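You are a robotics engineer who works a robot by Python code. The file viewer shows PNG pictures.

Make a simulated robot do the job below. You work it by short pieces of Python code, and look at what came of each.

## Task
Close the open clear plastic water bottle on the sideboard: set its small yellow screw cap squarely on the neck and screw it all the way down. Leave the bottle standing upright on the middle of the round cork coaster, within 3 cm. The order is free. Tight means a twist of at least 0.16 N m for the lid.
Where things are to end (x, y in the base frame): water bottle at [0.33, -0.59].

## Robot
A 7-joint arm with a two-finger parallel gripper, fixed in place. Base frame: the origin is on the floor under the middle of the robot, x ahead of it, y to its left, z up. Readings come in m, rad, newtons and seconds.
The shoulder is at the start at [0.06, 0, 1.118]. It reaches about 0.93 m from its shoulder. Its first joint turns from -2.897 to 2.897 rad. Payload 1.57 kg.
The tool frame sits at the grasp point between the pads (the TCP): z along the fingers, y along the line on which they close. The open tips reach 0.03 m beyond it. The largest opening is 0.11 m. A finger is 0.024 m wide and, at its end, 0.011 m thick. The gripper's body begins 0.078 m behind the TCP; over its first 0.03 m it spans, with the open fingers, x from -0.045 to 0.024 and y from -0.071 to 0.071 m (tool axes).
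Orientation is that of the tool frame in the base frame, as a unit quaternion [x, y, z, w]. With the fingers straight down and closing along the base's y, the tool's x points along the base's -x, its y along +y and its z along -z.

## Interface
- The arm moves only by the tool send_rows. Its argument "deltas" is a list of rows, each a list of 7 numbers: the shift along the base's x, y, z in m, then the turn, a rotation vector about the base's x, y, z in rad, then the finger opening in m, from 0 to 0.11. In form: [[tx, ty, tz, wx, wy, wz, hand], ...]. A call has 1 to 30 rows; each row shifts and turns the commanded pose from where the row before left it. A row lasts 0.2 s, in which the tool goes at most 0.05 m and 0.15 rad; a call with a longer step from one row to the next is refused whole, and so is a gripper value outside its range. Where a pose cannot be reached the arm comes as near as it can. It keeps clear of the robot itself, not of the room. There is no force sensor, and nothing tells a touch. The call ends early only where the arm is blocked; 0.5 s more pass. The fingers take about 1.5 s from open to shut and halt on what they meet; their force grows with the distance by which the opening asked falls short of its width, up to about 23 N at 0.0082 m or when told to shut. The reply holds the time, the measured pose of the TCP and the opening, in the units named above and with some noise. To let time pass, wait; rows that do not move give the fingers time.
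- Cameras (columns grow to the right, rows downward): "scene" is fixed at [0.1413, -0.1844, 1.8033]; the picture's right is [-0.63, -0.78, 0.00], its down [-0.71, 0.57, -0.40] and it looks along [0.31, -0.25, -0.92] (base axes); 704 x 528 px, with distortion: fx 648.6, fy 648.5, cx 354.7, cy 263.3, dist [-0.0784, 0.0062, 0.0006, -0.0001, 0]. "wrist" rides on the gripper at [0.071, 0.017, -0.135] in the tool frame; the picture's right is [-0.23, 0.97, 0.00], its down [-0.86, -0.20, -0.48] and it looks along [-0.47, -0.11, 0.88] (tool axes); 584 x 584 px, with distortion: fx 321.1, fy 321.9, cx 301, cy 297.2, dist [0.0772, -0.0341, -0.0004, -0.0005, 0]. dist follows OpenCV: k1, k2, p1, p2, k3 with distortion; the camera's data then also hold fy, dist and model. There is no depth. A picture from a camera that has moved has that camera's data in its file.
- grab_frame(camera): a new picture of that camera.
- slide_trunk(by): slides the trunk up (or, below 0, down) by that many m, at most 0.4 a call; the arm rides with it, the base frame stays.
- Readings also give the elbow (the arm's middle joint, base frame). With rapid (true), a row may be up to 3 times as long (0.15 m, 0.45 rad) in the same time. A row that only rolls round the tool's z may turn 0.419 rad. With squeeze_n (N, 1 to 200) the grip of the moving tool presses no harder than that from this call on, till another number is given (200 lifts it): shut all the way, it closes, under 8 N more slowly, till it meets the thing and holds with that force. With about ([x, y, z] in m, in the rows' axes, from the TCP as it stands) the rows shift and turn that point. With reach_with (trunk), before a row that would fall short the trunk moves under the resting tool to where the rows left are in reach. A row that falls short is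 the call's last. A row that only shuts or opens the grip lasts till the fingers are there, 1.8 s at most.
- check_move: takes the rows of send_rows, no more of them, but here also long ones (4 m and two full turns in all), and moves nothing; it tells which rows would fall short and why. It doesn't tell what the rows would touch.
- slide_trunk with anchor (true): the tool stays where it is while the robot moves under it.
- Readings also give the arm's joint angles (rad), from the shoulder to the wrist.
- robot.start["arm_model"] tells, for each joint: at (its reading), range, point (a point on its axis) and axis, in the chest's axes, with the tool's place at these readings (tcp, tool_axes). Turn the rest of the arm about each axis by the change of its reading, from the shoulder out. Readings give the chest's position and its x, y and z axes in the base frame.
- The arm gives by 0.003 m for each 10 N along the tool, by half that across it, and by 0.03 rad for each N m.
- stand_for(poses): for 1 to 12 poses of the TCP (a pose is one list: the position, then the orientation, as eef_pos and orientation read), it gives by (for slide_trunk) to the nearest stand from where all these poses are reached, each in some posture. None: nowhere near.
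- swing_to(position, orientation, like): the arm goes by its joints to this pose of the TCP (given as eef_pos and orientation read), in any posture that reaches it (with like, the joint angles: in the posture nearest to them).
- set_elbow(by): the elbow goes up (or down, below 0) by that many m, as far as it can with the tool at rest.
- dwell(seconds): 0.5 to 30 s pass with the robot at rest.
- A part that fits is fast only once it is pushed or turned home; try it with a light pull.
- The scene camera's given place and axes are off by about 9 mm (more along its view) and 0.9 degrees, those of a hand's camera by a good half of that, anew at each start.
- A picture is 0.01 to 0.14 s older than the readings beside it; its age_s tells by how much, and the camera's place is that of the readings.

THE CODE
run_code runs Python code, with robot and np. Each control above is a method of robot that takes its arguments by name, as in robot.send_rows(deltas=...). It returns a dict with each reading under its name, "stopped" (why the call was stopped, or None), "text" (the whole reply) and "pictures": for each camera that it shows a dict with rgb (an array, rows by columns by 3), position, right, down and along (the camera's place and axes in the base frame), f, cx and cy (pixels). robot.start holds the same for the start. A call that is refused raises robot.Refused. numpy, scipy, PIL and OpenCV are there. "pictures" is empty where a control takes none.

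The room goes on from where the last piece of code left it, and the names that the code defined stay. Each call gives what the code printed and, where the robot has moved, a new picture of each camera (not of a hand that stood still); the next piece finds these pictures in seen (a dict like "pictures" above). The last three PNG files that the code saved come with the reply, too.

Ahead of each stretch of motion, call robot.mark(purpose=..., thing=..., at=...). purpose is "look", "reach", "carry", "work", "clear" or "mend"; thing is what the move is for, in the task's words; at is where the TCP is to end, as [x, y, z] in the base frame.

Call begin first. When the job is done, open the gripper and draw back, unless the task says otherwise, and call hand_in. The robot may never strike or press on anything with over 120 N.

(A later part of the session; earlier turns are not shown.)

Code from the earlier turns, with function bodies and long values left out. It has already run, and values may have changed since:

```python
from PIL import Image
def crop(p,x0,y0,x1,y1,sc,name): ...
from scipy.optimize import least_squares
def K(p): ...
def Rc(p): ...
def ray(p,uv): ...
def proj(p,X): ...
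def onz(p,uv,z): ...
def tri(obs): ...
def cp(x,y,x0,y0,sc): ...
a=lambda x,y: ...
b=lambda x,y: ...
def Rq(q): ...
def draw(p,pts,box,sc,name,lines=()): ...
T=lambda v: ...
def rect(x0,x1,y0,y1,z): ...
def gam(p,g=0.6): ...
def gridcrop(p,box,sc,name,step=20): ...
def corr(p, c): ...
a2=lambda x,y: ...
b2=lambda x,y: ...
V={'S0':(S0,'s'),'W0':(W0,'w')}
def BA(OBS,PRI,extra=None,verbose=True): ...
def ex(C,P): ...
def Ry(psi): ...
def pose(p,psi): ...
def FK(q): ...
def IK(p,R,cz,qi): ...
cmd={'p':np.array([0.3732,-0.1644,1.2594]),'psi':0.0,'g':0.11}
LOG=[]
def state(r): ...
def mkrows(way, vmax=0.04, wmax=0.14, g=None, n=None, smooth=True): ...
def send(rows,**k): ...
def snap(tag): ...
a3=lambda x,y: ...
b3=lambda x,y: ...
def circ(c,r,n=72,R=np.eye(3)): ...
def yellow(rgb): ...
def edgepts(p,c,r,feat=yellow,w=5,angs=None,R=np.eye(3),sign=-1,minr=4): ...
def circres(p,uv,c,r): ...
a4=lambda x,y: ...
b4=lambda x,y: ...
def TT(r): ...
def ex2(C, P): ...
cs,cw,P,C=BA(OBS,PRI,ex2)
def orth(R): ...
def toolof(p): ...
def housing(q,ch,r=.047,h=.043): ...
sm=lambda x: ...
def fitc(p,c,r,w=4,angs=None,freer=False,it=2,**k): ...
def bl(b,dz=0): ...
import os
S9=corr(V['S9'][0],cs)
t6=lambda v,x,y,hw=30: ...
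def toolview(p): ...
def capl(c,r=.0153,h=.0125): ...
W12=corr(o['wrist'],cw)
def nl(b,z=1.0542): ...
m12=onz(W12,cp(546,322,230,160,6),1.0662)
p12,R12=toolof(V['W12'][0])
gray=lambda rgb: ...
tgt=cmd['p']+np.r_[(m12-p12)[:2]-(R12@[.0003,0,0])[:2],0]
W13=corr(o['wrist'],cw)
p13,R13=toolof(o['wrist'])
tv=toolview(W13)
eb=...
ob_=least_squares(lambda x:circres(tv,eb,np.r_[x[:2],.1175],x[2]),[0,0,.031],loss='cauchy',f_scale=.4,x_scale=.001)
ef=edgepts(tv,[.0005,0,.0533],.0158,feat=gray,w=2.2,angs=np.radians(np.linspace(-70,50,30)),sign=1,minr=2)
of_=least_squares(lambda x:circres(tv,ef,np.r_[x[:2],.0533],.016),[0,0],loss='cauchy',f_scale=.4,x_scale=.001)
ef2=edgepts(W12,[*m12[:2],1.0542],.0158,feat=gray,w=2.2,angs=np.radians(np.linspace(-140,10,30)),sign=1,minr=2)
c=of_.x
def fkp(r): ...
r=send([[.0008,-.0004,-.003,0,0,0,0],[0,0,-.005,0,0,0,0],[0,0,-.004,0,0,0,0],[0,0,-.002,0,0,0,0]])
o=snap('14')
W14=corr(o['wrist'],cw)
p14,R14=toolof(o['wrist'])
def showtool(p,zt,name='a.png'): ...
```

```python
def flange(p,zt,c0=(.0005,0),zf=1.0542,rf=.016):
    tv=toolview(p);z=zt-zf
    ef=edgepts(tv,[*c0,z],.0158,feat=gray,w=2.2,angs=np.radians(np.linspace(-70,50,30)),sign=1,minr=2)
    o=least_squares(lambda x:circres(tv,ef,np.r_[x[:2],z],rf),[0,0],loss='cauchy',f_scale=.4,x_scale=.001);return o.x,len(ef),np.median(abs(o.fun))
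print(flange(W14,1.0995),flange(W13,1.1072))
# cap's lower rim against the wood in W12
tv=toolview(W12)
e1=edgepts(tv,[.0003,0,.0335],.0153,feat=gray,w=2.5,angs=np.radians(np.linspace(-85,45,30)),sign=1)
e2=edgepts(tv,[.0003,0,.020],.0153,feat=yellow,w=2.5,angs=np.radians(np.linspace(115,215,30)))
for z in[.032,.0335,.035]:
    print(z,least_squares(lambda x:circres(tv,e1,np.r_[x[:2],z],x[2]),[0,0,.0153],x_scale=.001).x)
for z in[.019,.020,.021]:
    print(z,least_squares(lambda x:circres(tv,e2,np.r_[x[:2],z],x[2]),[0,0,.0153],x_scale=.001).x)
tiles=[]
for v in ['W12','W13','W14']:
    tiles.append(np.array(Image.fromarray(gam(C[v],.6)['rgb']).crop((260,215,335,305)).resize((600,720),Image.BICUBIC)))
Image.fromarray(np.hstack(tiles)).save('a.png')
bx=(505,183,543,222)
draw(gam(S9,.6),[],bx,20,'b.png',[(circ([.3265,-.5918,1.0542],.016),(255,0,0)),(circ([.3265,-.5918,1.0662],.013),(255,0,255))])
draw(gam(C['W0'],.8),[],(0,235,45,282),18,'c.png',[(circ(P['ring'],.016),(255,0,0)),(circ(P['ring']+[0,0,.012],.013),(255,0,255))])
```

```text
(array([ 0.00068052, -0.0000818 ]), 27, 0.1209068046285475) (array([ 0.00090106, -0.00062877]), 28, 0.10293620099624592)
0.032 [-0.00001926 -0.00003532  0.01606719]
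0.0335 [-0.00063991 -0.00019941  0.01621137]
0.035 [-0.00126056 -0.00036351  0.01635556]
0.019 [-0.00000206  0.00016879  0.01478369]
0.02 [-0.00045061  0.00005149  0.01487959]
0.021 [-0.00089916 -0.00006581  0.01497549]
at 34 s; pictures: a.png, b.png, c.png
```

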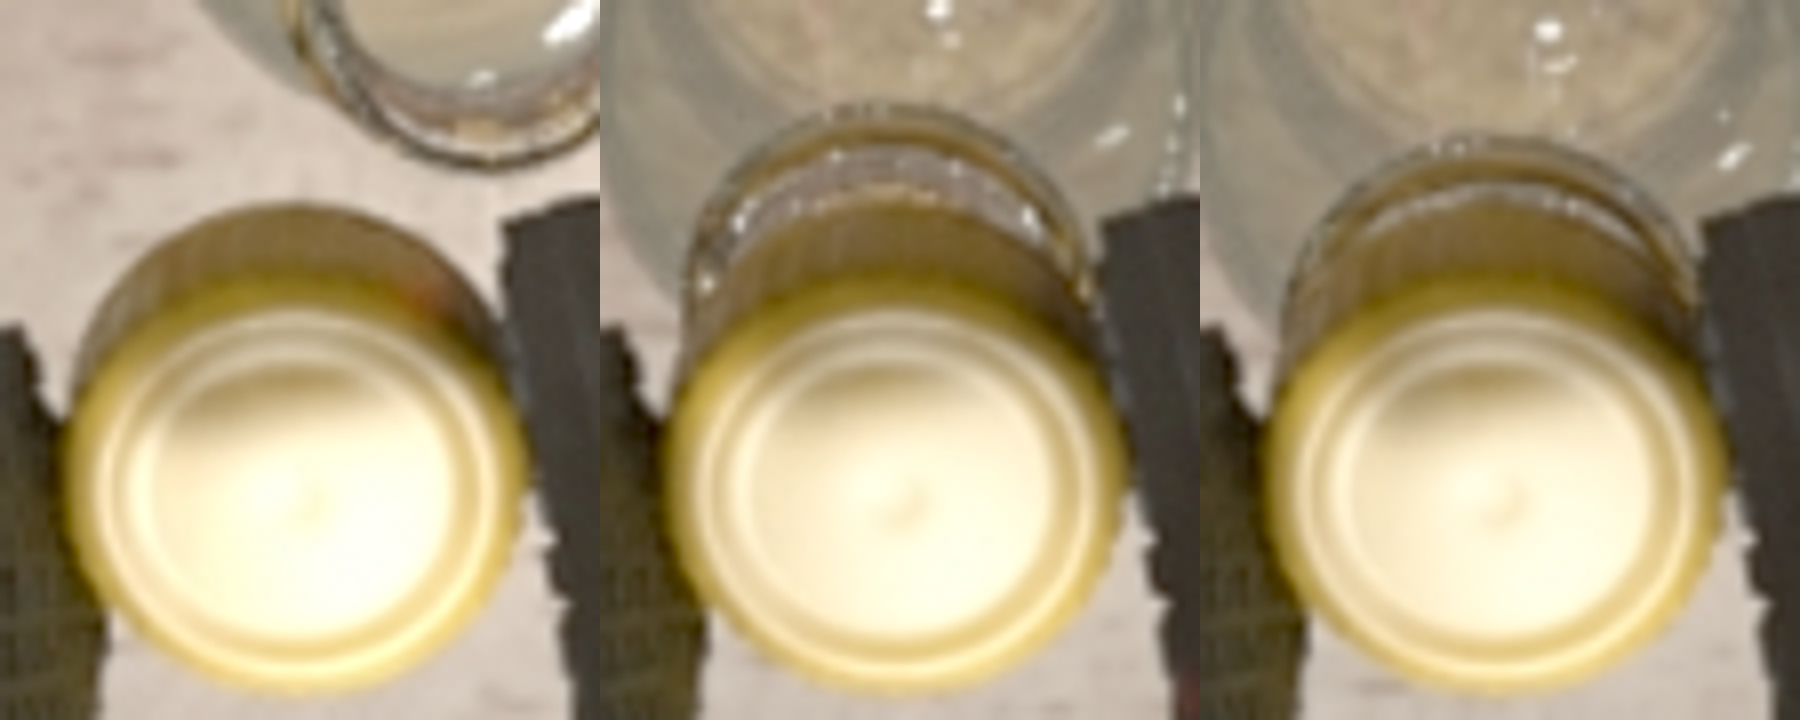

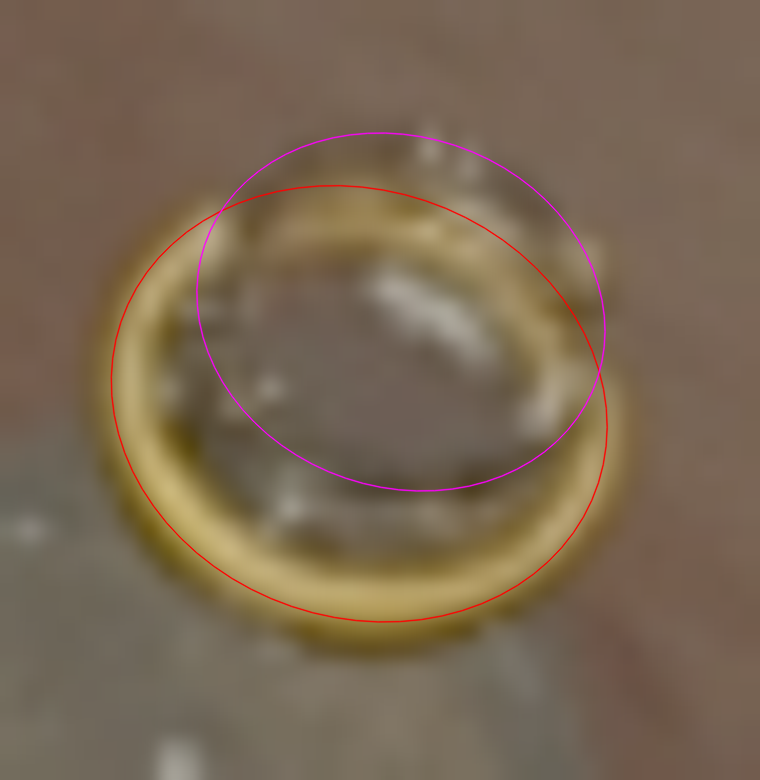

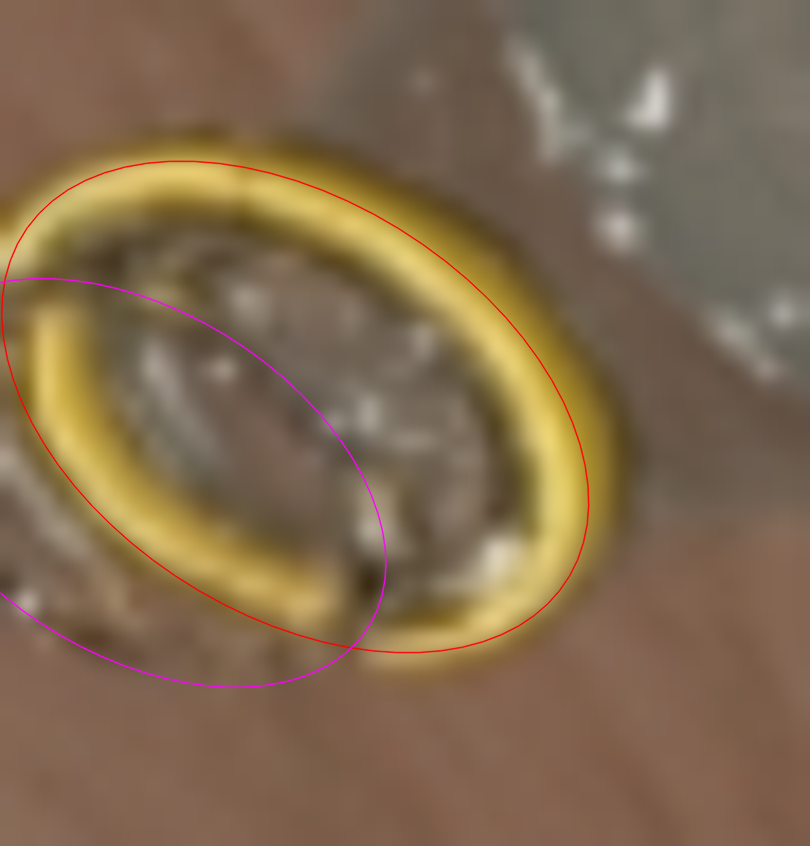

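```python
robot.mark(purpose='work',thing='yellow screw cap',at=[.327,-.592,1.09])
r=send([[0,0,.001,0,0,-.07,0],[0,0,.001,0,0,-.12,0]]+[[0,0,0,0,0,-.14,0]]*5+[[0,0,0,0,0,-.08,0]])
print('fk',fkp(r).round(4),cmd['p'],cmd['psi'])
def look(tag,zt=None):
    o=snap(tag);W=corr(o['wrist'],cw);C['W'+tag]=W;C['S'+tag]=corr(o['scene'],cs);p,R=toolof(o['wrist']);print('cam tool',p.round(4))
    im=gam(W,.6)['rgb'];Image.fromarray(im).crop((235,135,360,310)).resize((875,1225),Image.BICUBIC).save('a.png')
    return W
W15=look('15');print(flange(W15,1.0995))
```

```text
t 36.4 pos [0.3299, -0.5917, 1.101] err mm [ 0.9 -1.6  5. ] roterr [-0.0003 -0.0045 -0.0007] open 0.0309 q [1.105, 0.942, 0.197, 0.419, 0.34, 1.583, -2.244] chest 1.1775 stopped None
fk [ 0.3285 -0.5915  1.1   ] [ 0.32900348 -0.59011133  1.096     ] 0.8
cam tool [ 0.3271 -0.591   1.1005]
(array([-0.00037213,  0.00016692]), 21, 0.5967454335474263)
at 36 s; pictures: scene, wrist, a.png
```

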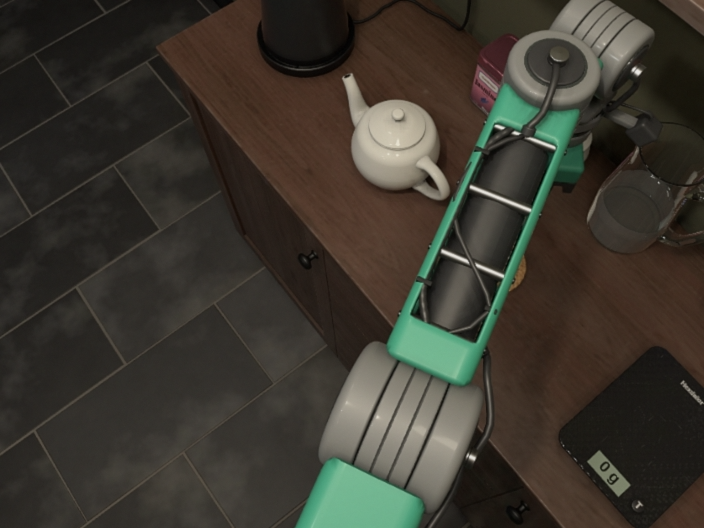

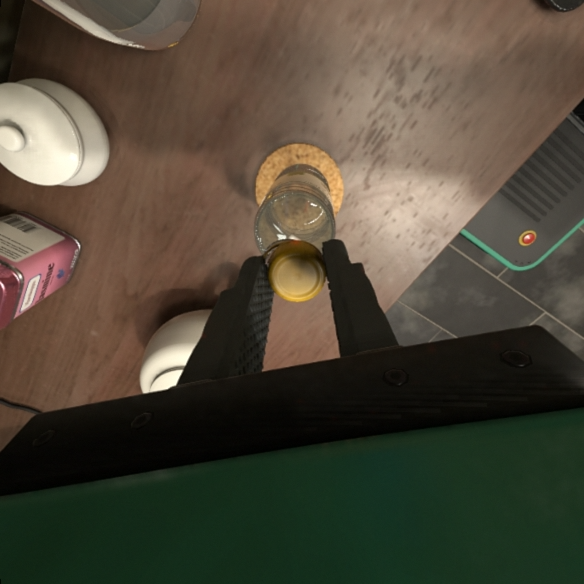

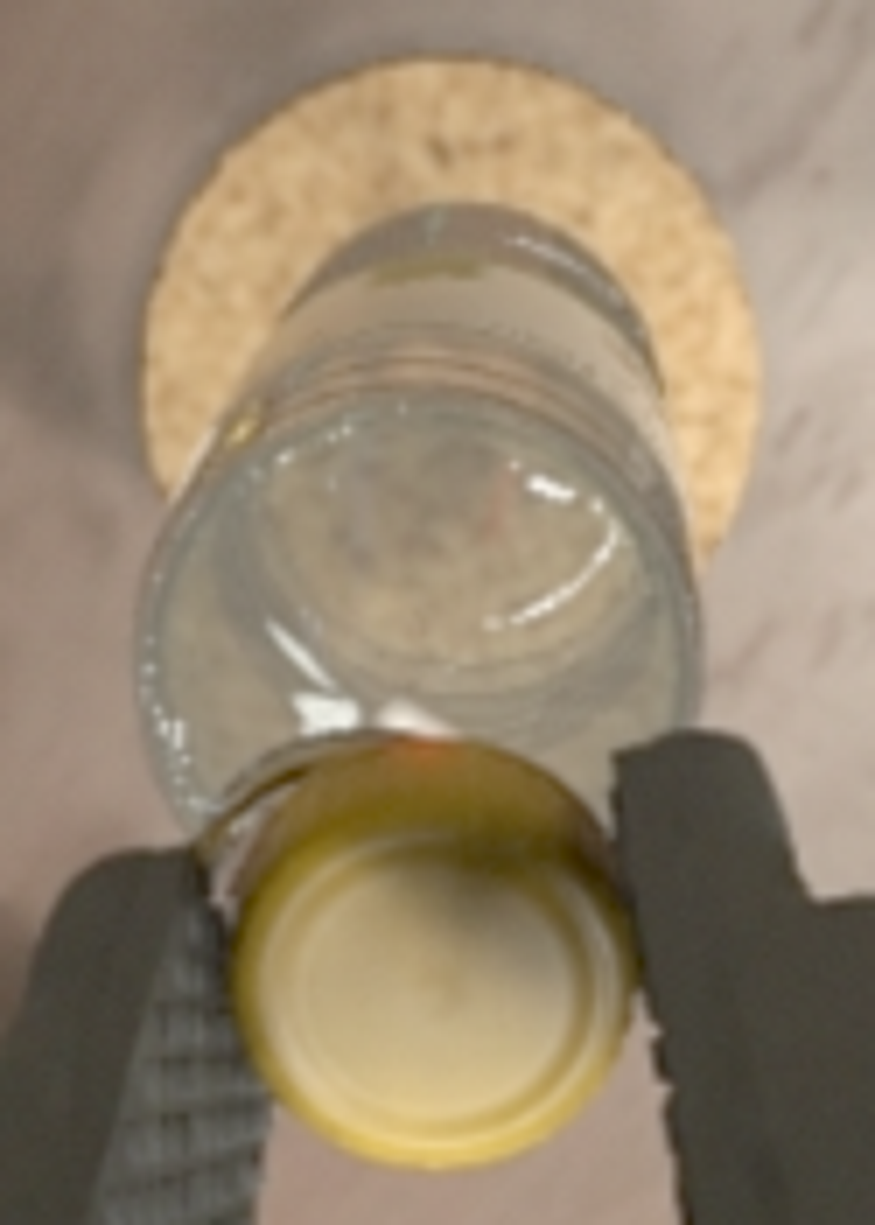

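```python
tv=toolview(W15);zt=1.1003
eb=edgepts(tv,[-.004,-.003,zt-.990],.0313,feat=gray,w=4,angs=np.radians(np.r_[np.linspace(-120,-75,14),np.linspace(70,100,10)]),sign=1)
ob_=least_squares(lambda x:circres(tv,eb,np.r_[x[:2],zt-.990],.0313),[0,0],loss='cauchy',f_scale=.4,x_scale=.001);print('body',ob_.x,len(eb))
pts=np.array([cp(x,y,235,135,7) for x,y in[(192,835),(230,787),(280,752),(330,735),(380,731)]])
of_=least_squares(lambda x:circres(tv,pts,np.r_[x[:2],zt-1.051],.016),[0,0],x_scale=.001);print('flange',of_.x,of_.fun)
pb=np.array([cp(x,y,235,135,7) for x,y in[(290,303),(340,243),(400,208),(450,201),(520,212),(580,245),(640,315)]])
obt=least_squares(lambda x:circres(tv,pb,np.r_[x[:2],zt-.862],.031),[0,0],x_scale=.001);print('bottom',obt.x,obt.fun)
ec=edgepts(tv,[0,0,zt-.8535],.0503,w=5,angs=np.radians(np.linspace(-110,100,40)))
oc=least_squares(lambda x:circres(tv,ec,np.r_[x[:2],zt-.8535],.0503),[0,0],loss='cauchy',f_scale=.4,x_scale=.001);print('coaster',oc.x)
draw(gam(tv,.6),[],(235,135,360,310),7,'a.png',[(circ([*of_.x,zt-1.051],.016),(255,0,0)),(circ([*ob_.x,zt-.990],.0313),(0,255,0)),(circ([*obt.x,zt-.862],.031),(0,0,255)),(circ([*oc.x,zt-.8535],.0503),(0,255,255))])
print('base dir of neck offset',Ry(cmd['psi'])@np.r_[of_.x,0])
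print(flange(W14,1.0995,zf=1.051),flange(W13,1.1072,zf=1.051))
```

```text
body [-0.00026672 -0.0024027 ] 19
flange [-0.00382583 -0.00745741] [ 0.41630784 -0.27244251 -0.30692574 -0.05723603  0.35330444]
bottom [0.00026068 0.0019528 ] [ 0.19357074  0.0633331   0.21653009 -0.1343598  -0.3084842  -0.22329522  0.55332837]
coaster [-0.00007515  0.00013127]
base dir of neck offset [ 0.00801511 -0.00245115  0.        ]
(array([-0.0001971 , -0.00038994]), 29, 0.21072674068849032) (array([ 0.00008245, -0.00098155]), 29, 0.12870417505437248)
at 36 s; pictures: a.png
```

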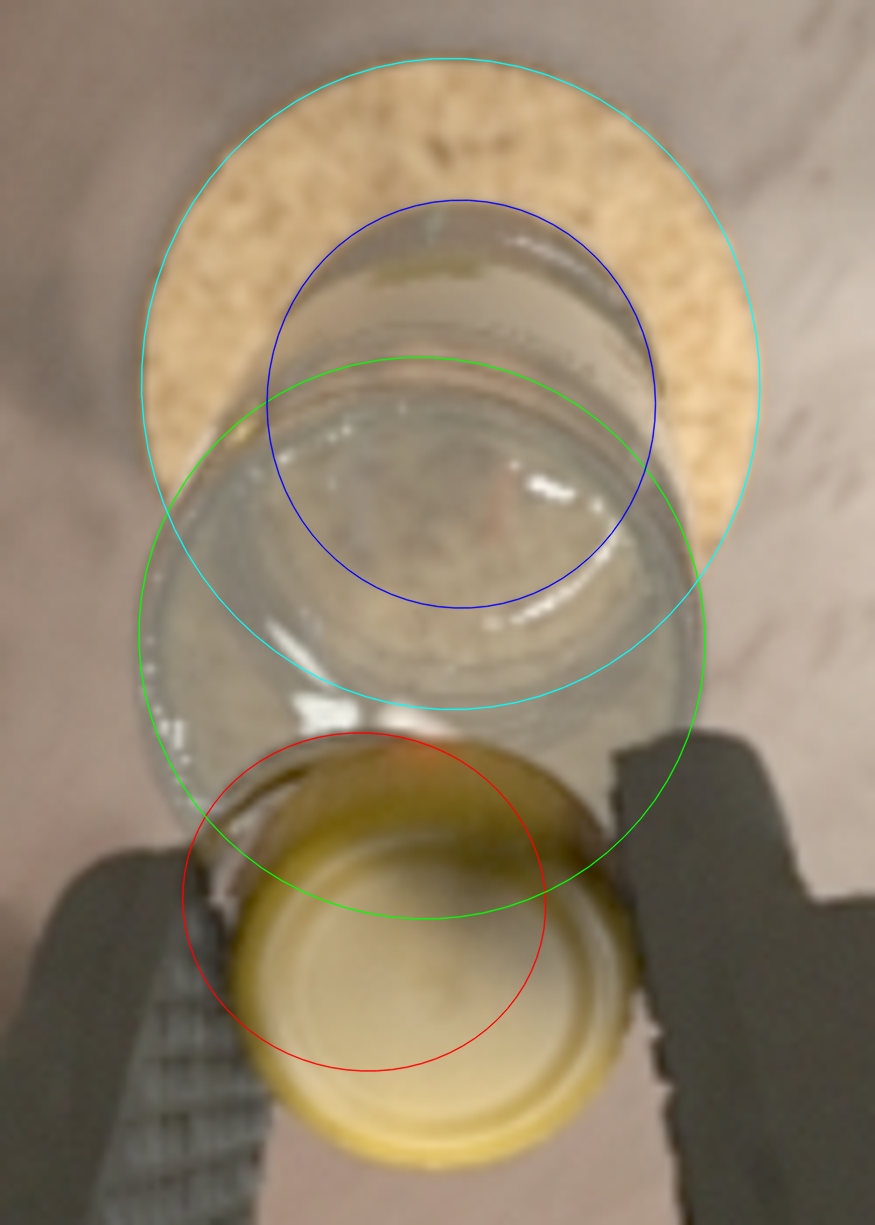

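```python
for v,zt in(('W2',1.1121),('W3',1.0732)):
    tv=toolview(C[v]);zm=zt-1.0612
    bx=(262,215,327,285) if v=='W2' else (260,235,330,310)
    gridcrop(gam(tv,.6),bx,14,'a.png' if v=='W2' else 'b.png',5)
gridcrop(gam(W12,.7),(287,172,353,242),14,'c.png',5)
```

```text
at 36 s; pictures: a.png, b.png, c.png
```

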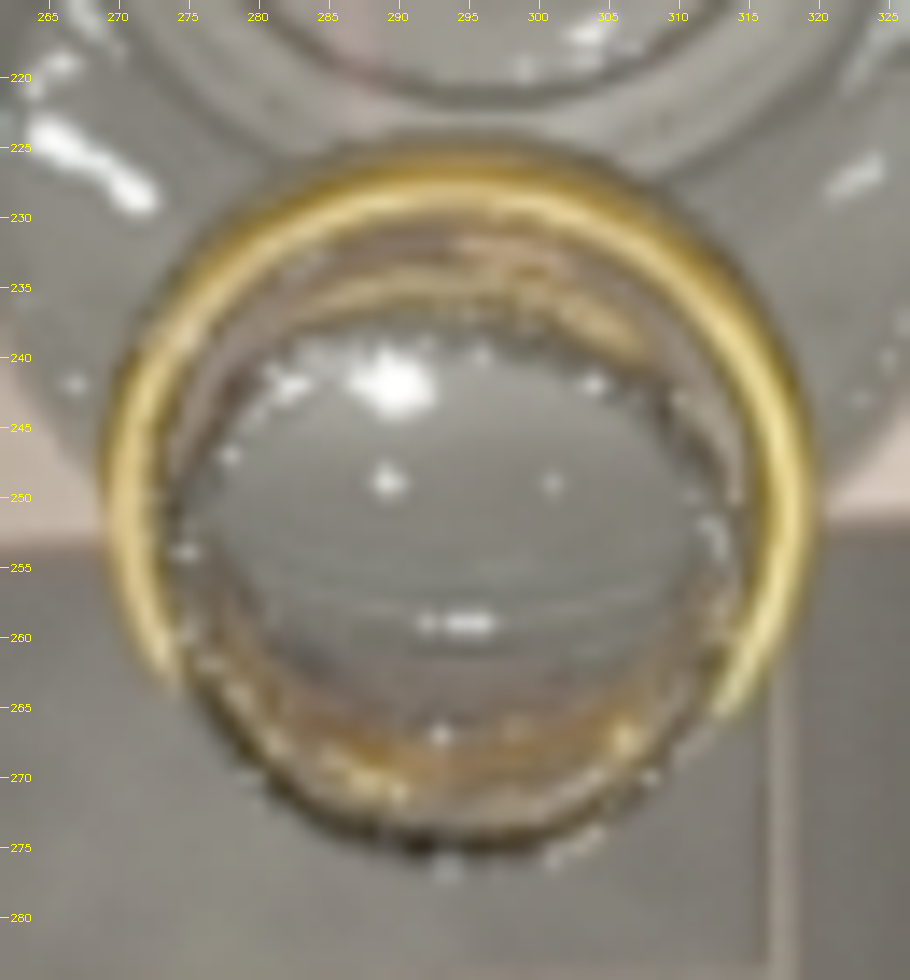

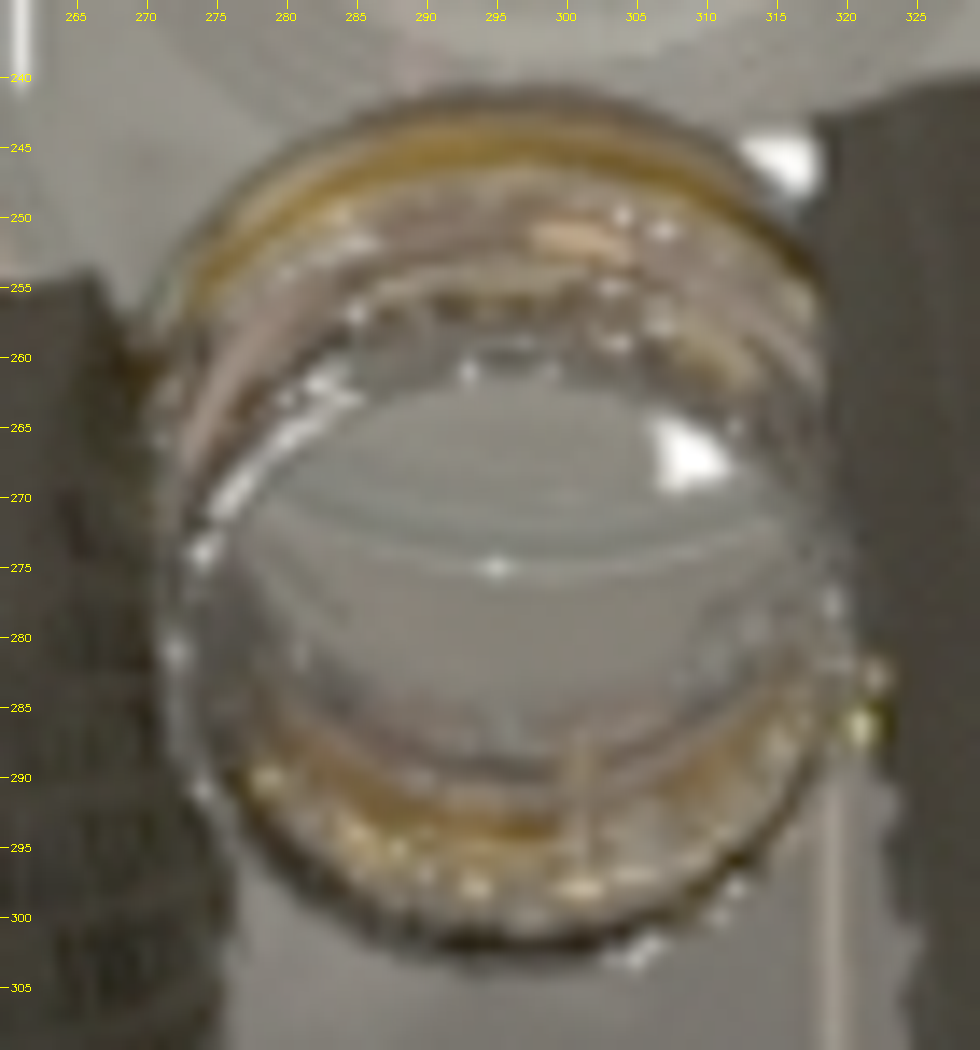

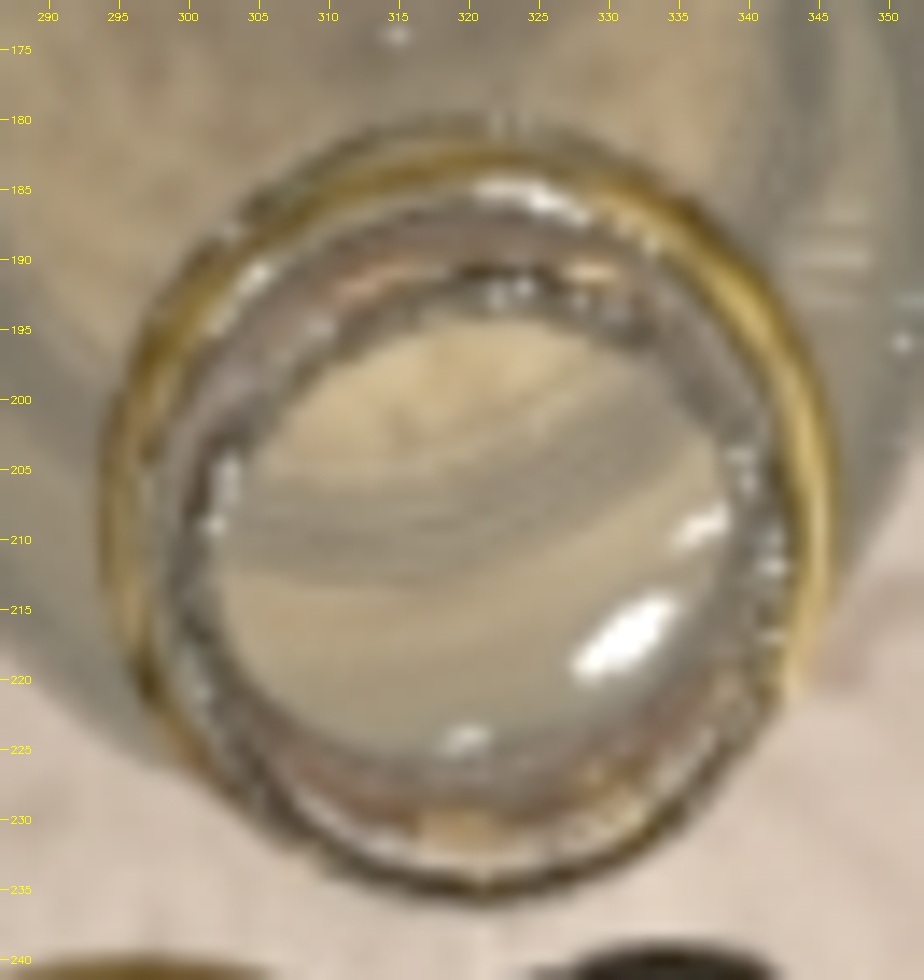

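```python
MP={'W12':([(310,865),(380,893),(470,907),(560,893),(640,860),(720,795),(770,730),(168,590),(185,465),(240,385),(340,310),(490,263),(620,285),(730,375),(788,520)],(287,172),1.1187-1.0662),
'W2':([(225,755),(300,820),(380,850),(460,857),(550,842),(640,790),(165,530),(215,395),(320,320),(460,292),(600,325),(700,410),(740,540)],(262,215),1.1121-1.0612),
'W3':([(260,880),(350,935),(450,965),(530,968),(620,950),(720,905),(800,815),(160,680),(195,490),(290,365),(400,310),(510,292),(620,310),(740,380)],(260,235),1.0732-1.0612)}
MC={};FE={}
for v,(pp,o_,zm) in MP.items():
    uv=np.array([cp(x,y,*o_,14) for x,y in pp]);tv=toolview(C[v]);c0=onz(tv,uv.mean(0),zm)
    f=least_squares(lambda x:circres(tv,uv,np.r_[x[:2],zm],x[2]),[*c0[:2],.013],x_scale=.001);MC[v]=np.r_[f.x[:2],zm];print(v,'mouth',f.x.round(5),np.std(f.fun).round(2))
    FE[v]=edgepts(tv,MC[v]+[0,0,.015],.0157,feat=gray,w=2.2,angs=np.radians(np.linspace(-70,50,30) if v!='W3' else np.linspace(-60,30,24)),sign=1,minr=2)
f=least_squares(lambda x:np.concatenate([circres(toolview(C[v]),FE[v],MC[v]+[0,0,x[0]],x[1]) for v in FE]),[.015,.0157],loss='cauchy',f_scale=.4,x_scale=.001);DZF,RF=f.x;print('flange',f.x)
def mouth(p,zt,c0=(0,0),zm=None,angs=(-70,50),w=2.2):
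    tv=toolview(p);z=(zt-1.0662 if zm is None else zm)+DZF;c=np.array(c0,float)
    for _ in range(2):
        ef=edgepts(tv,[*c,z],RF,feat=gray,w=w,angs=np.radians(np.linspace(*angs,30)),sign=1,minr=2)
        o=least_squares(lambda x:circres(tv,ef,np.r_[x[:2],z],RF),c,loss='cauchy',f_scale=.4,x_scale=.001);c=o.x;w=1.8
    return c,len(ef),np.median(abs(o.fun)).round(2)
for v in MP: print(v,MC[v][:2].round(5),mouth(C[v],0,MC[v][:2],zm=MC[v][2],angs=(-60,30)))
print('W13',mouth(W13,1.1072),'W14',mouth(W14,1.0995))
tv=toolview(W12)
e1=edgepts(tv,[-.0005,0,.0333],.016,feat=gray,w=2.,angs=np.radians(np.linspace(-88,55,40)),sign=1)
f=least_squares(lambda x:circres(tv,e1,np.r_[x[:2],.0333],x[2]),[0,0,.016],loss='cauchy',f_scale=.4,x_scale=.001);print('cap rim',f.x,np.median(abs(f.fun)))
draw(gam(tv,.7),[],(262,232,332,307),14,'a.png',[(circ([*f.x[:2],.0333],f.x[2]),(255,0,0)),(circ([*f.x[:2],.0215],f.x[2]-.0005),(0,0,255)),(circ([*f.x[:2],.0203],.0003),(0,0,255)),(circ([*f.x[:2],.0203],.0125),(0,0,255))])
os.remove('b.png');os.remove('c.png')
```

```text
W12 mouth [0.02072 0.01916 0.01316] 0.29
W2 mouth [-0.00024 -0.00202  0.01312] 0.31
W3 mouth [0.00126 0.00026 0.01323] 0.56
flange [0.01352912 0.01648309]
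W12 [0.02072 0.01916] (array([0.02089407, 0.01937642]), 26, 0.16)
W2 [-0.00024 -0.00202] (array([-0.00027023, -0.00222904]), 30, 0.11)
W3 [0.00126 0.00026] (array([0.0012472 , 0.00036922]), 27, 0.1)
W13 (array([-0.00005382, -0.00070454]), 30, 0.17) W14 (array([-0.00030082, -0.00016442]), 30, 0.1)
cap rim [-0.00052427 -0.00019972  0.0161605 ] 0.046989214537374556
at 36 s; pictures: a.png
```

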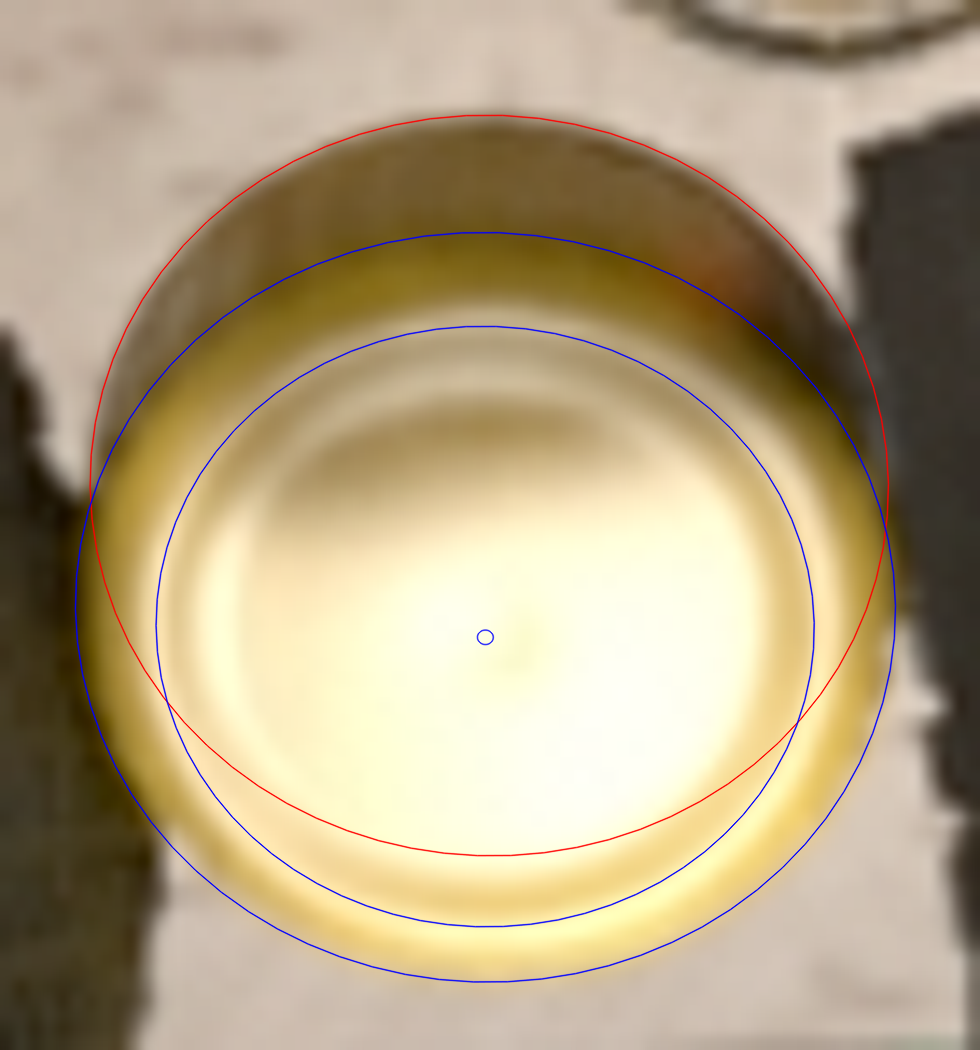

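```python
robot.mark(purpose='mend',thing='yellow screw cap',at=[.329,-.590,1.105])
r=send([[0,0,z,0,0,0,0] for z in(.001,.001,.001,.001,.001,.0015,.0015,.001)])
print('fk',fkp(r).round(4),cmd['p'],cmd['psi'])
W16=look('16');print(mouth(W16,1.1045,w=4))
```

```text
t 38.5 pos [0.3288, -0.5925, 1.1053] err mm [-0.2 -2.4  0.3] roterr [ 0.0008 -0.0018 -0.0007] open 0.0309 q [1.112, 0.965, 0.101, 0.497, 0.278, 1.578, -2.187] chest 1.1769 stopped None
fk [ 0.3302 -0.5928  1.1061] [ 0.32900348 -0.59011133  1.105     ] 0.8
cam tool [ 0.3279 -0.5916  1.1047]
(array([-0.00067659,  0.00289624]), 29, 0.13)
at 39 s; pictures: scene, wrist, a.png
```

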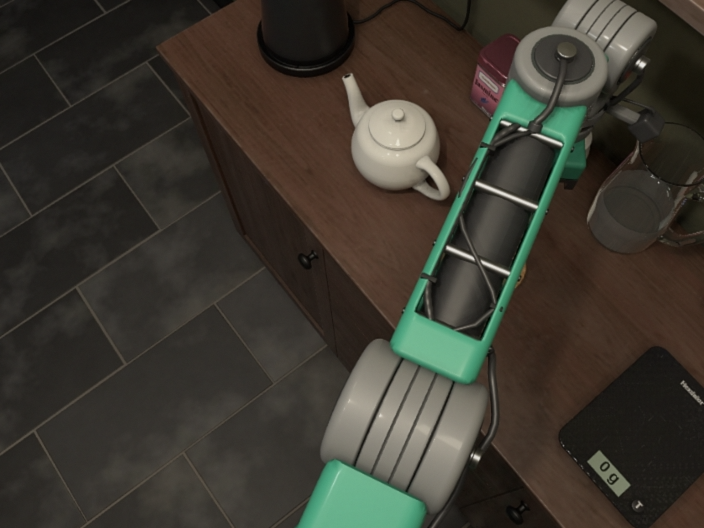

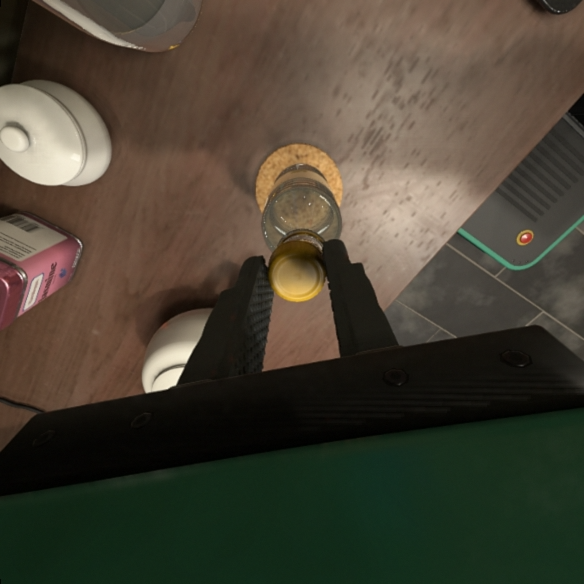

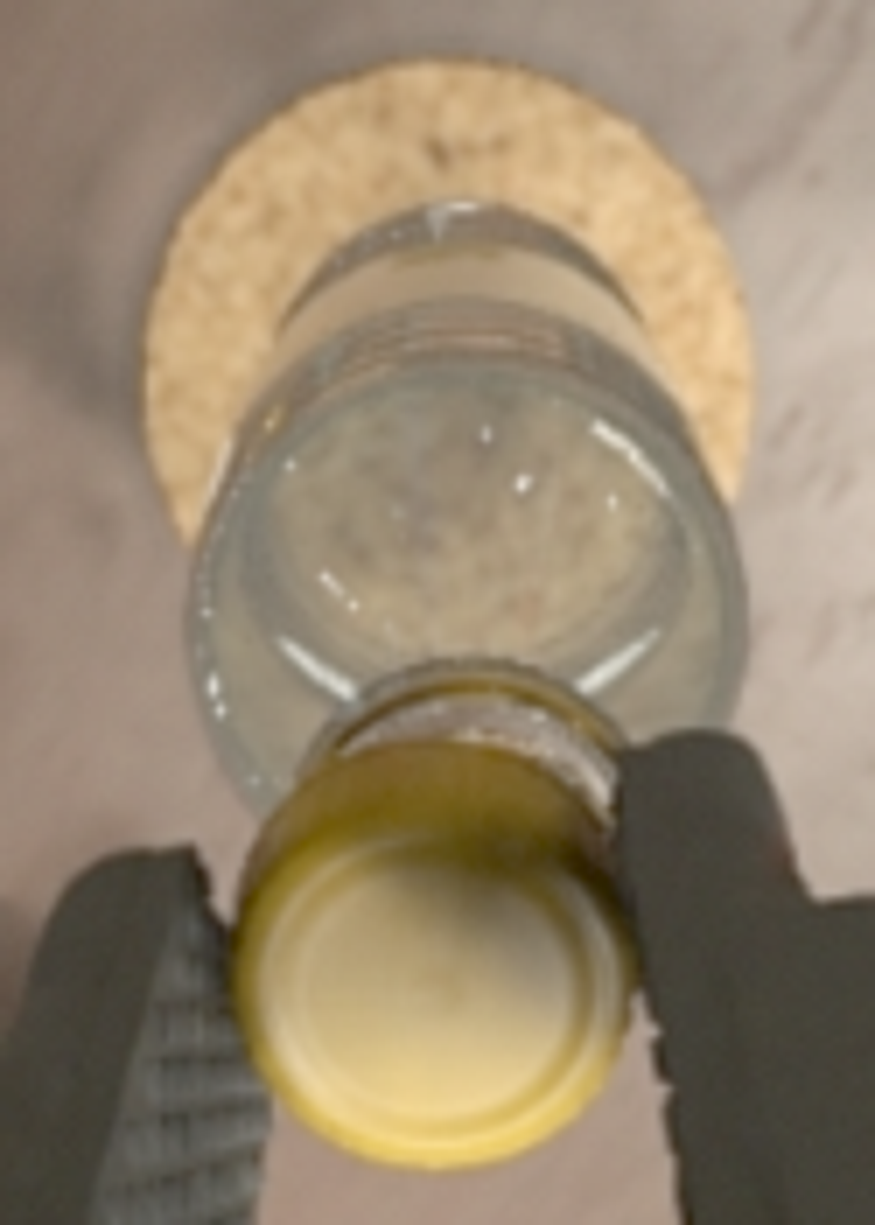

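```python
CAPC=np.array([-.0005,-.0002])
m,_,_=mouth(W16,1.1048,c0=(-.0007,.0029));want=np.array([.0009,0])
sh=Ry(cmd['psi'])@np.r_[m-CAPC-want,0];print(sh)
r=send([[float(sh[0]/2),float(sh[1]/2),-.001,0,0,0,0]]*2)
print('fk',fkp(r).round(4),cmd['p'],cmd['psi'])
W17=look('17');m=mouth(W17,1.1028,w=3);print(m,m[0]-CAPC)
```

```text
[-0.00139063  0.00295356  0.        ]
t 39.2 pos [0.3271, -0.5886, 1.1042] err mm [-0.5 -1.4  1.2] roterr [ 0.0008 -0.0018 -0.0007] open 0.0309 q [1.105, 0.906, 0.223, 0.438, 0.34, 1.576, -2.244] chest 1.1769 stopped None
fk [ 0.3281 -0.5885  1.1022] [ 0.32761285 -0.58715777  1.103     ] 0.8
cam tool [ 0.3258 -0.5878  1.103 ]
(array([ 0.00055311, -0.00149318]), 29, 0.16) [ 0.00105311 -0.00129318]
at 39 s; pictures: scene, wrist, a.png
```

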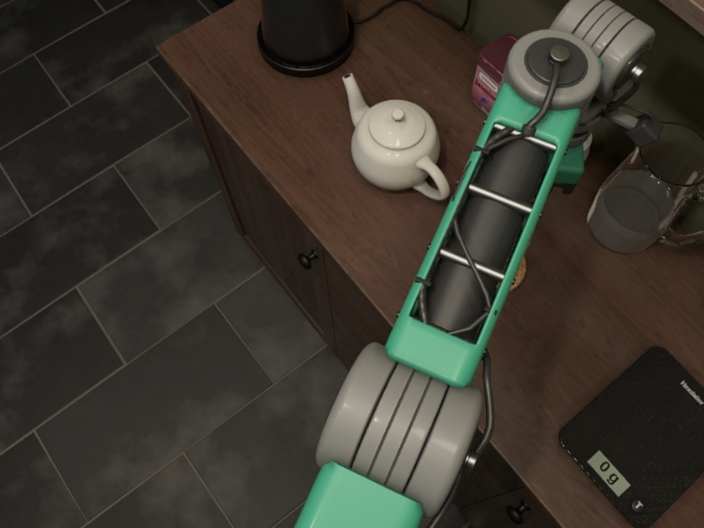

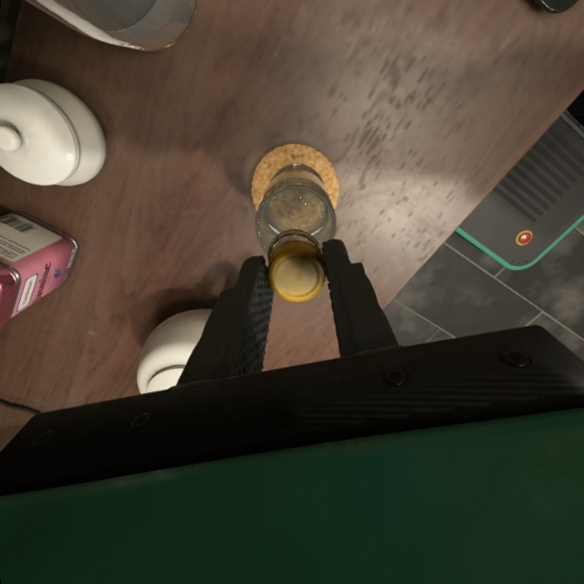

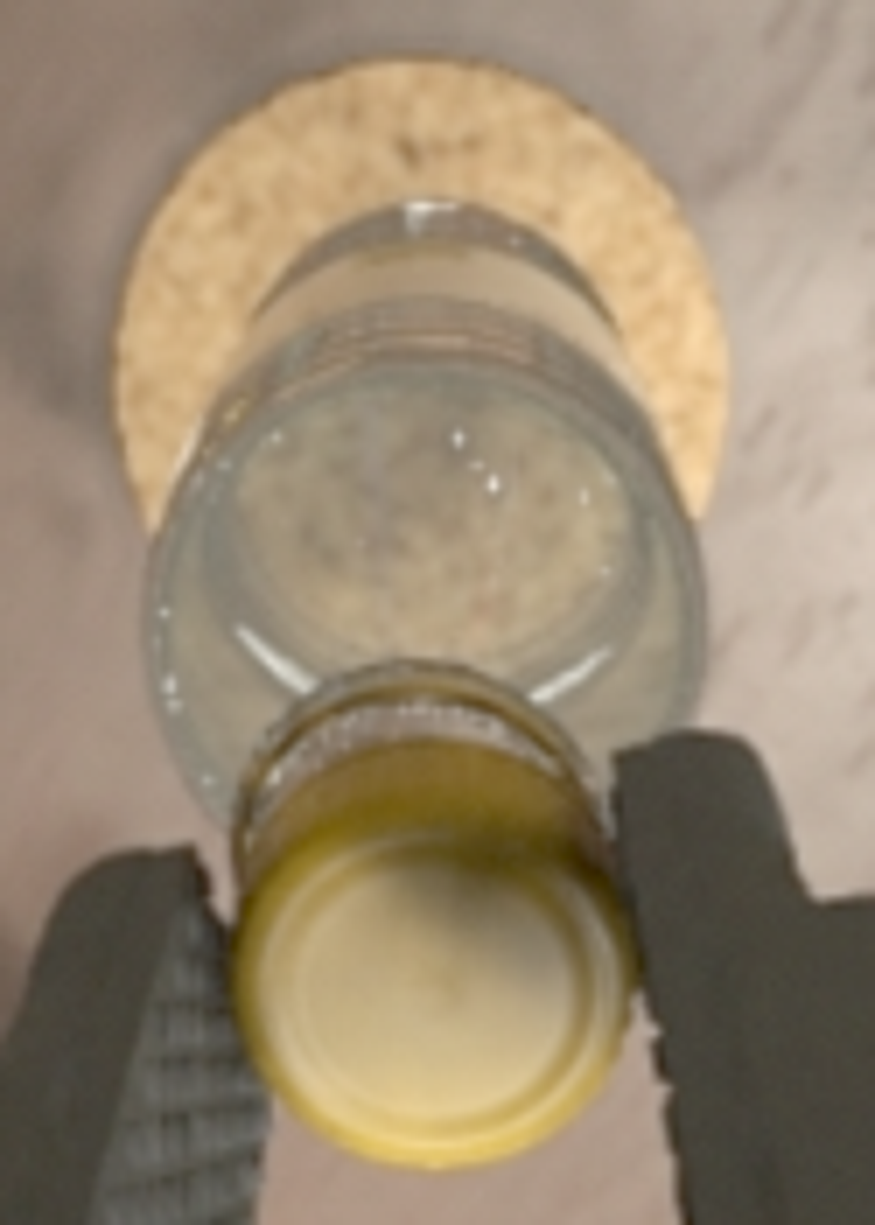

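```python
sh=Ry(cmd['psi'])@np.r_[m[0]-CAPC-want,0]*.85;print(sh)
r=send([[float(sh[0]),float(sh[1]),-.001,0,0,0,0],[0,0,-.0015,0,0,0,0],[0,0,-.0015,0,0,0,0],[0,0,-.001,0,0,0,0]])
print('fk',fkp(r).round(4),cmd['p'],cmd['psi'])
W18=look('18');m=mouth(W18,1.0995,w=3);print(m,m[0]-CAPC)
```

```text
[ 0.00069785 -0.00085918  0.        ]
t 40.2 pos [0.3299, -0.5909, 1.0977] err mm [ 1.6 -2.9 -0.3] roterr [ 0.0008 -0.0018 -0.0007] open 0.0309 q [1.103, 0.923, 0.22, 0.424, 0.337, 1.576, -2.239] chest 1.1769 stopped None
fk [ 0.3304 -0.5899  1.0979] [ 0.3283107  -0.58801695  1.098     ] 0.8
cam tool [ 0.3273 -0.5893  1.0978]
(array([0.00019972, 0.00061119]), 29, 0.1) [0.00069972 0.00081119]
at 40 s; pictures: scene, wrist, a.png
```

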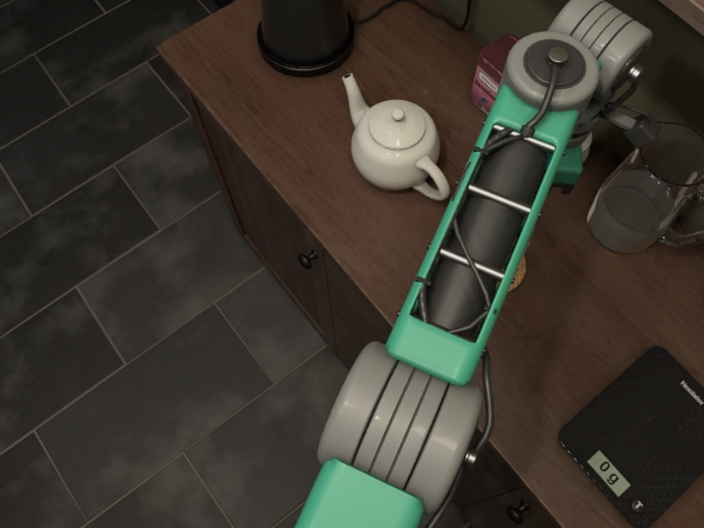

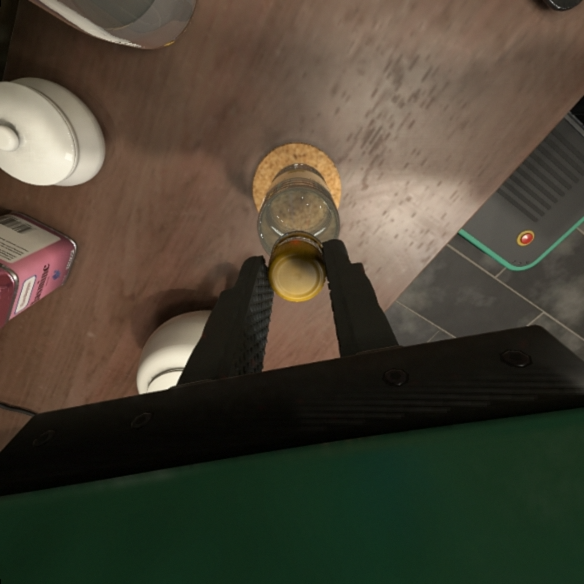

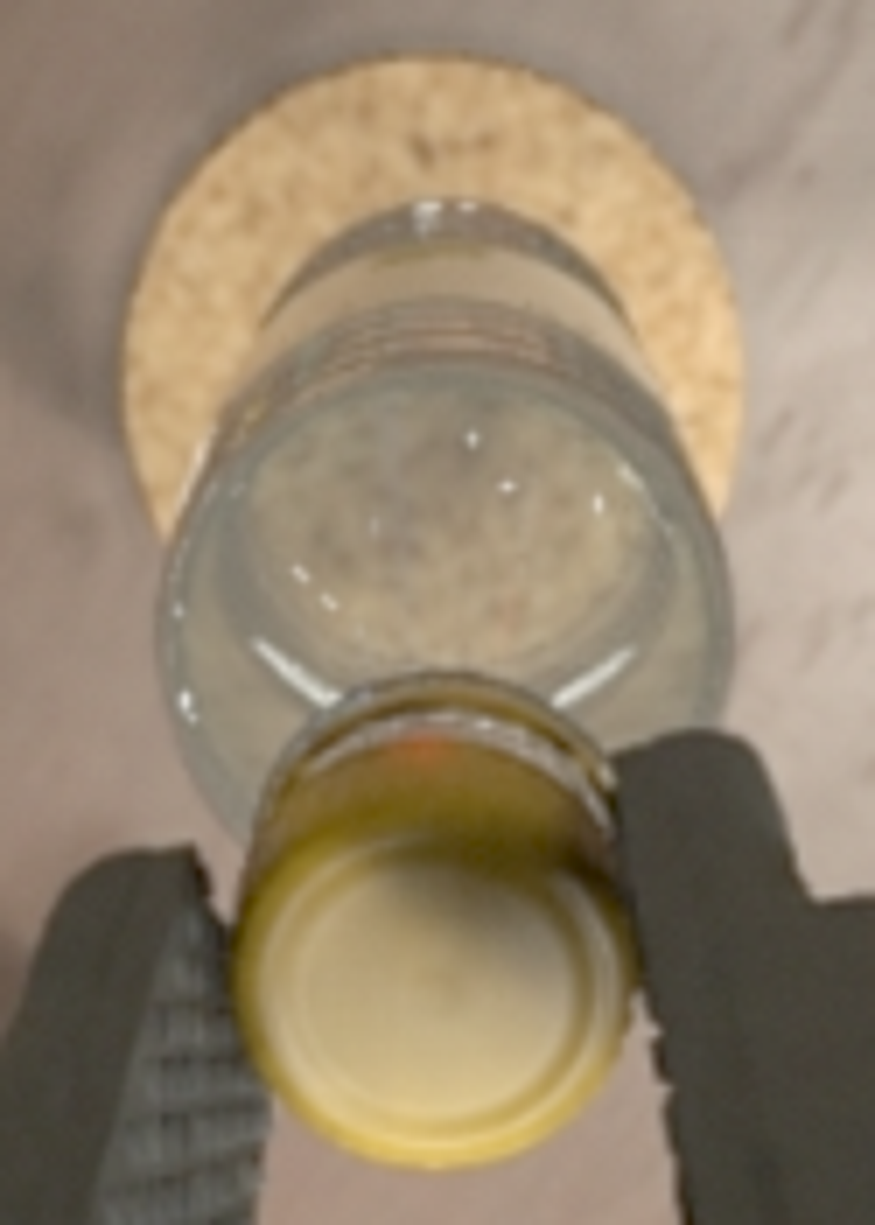

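```python
r=send([[0,0,-.001,0,0,0,0]]*4)
print('fk',fkp(r).round(4),cmd['p'],cmd['psi'])
W19=look('19');zt=(fkp(r)[2]+r['eef_pos'][2]+toolof(V['W19'][0])[0][2])/3;m=mouth(W19,zt,w=3);print(zt,m,m[0]-CAPC)
```

```text
t 41.3 pos [0.3296, -0.5899, 1.0936] err mm [ 1.3 -1.9 -0.4] roterr [ 0.0008 -0.0018 -0.0007] open 0.0309 q [1.101, 0.92, 0.257, 0.391, 0.354, 1.576, -2.253] chest 1.1769 stopped None
fk [ 0.3306 -0.59    1.0925] [ 0.3283107  -0.58801695  1.094     ] 0.8
cam tool [ 0.3283 -0.5898  1.0929]
1.0930162675922726 (array([0.00105213, 0.00037818]), 29, 0.12) [0.00155213 0.00057818]
at 41 s; pictures: scene, wrist, a.png
```

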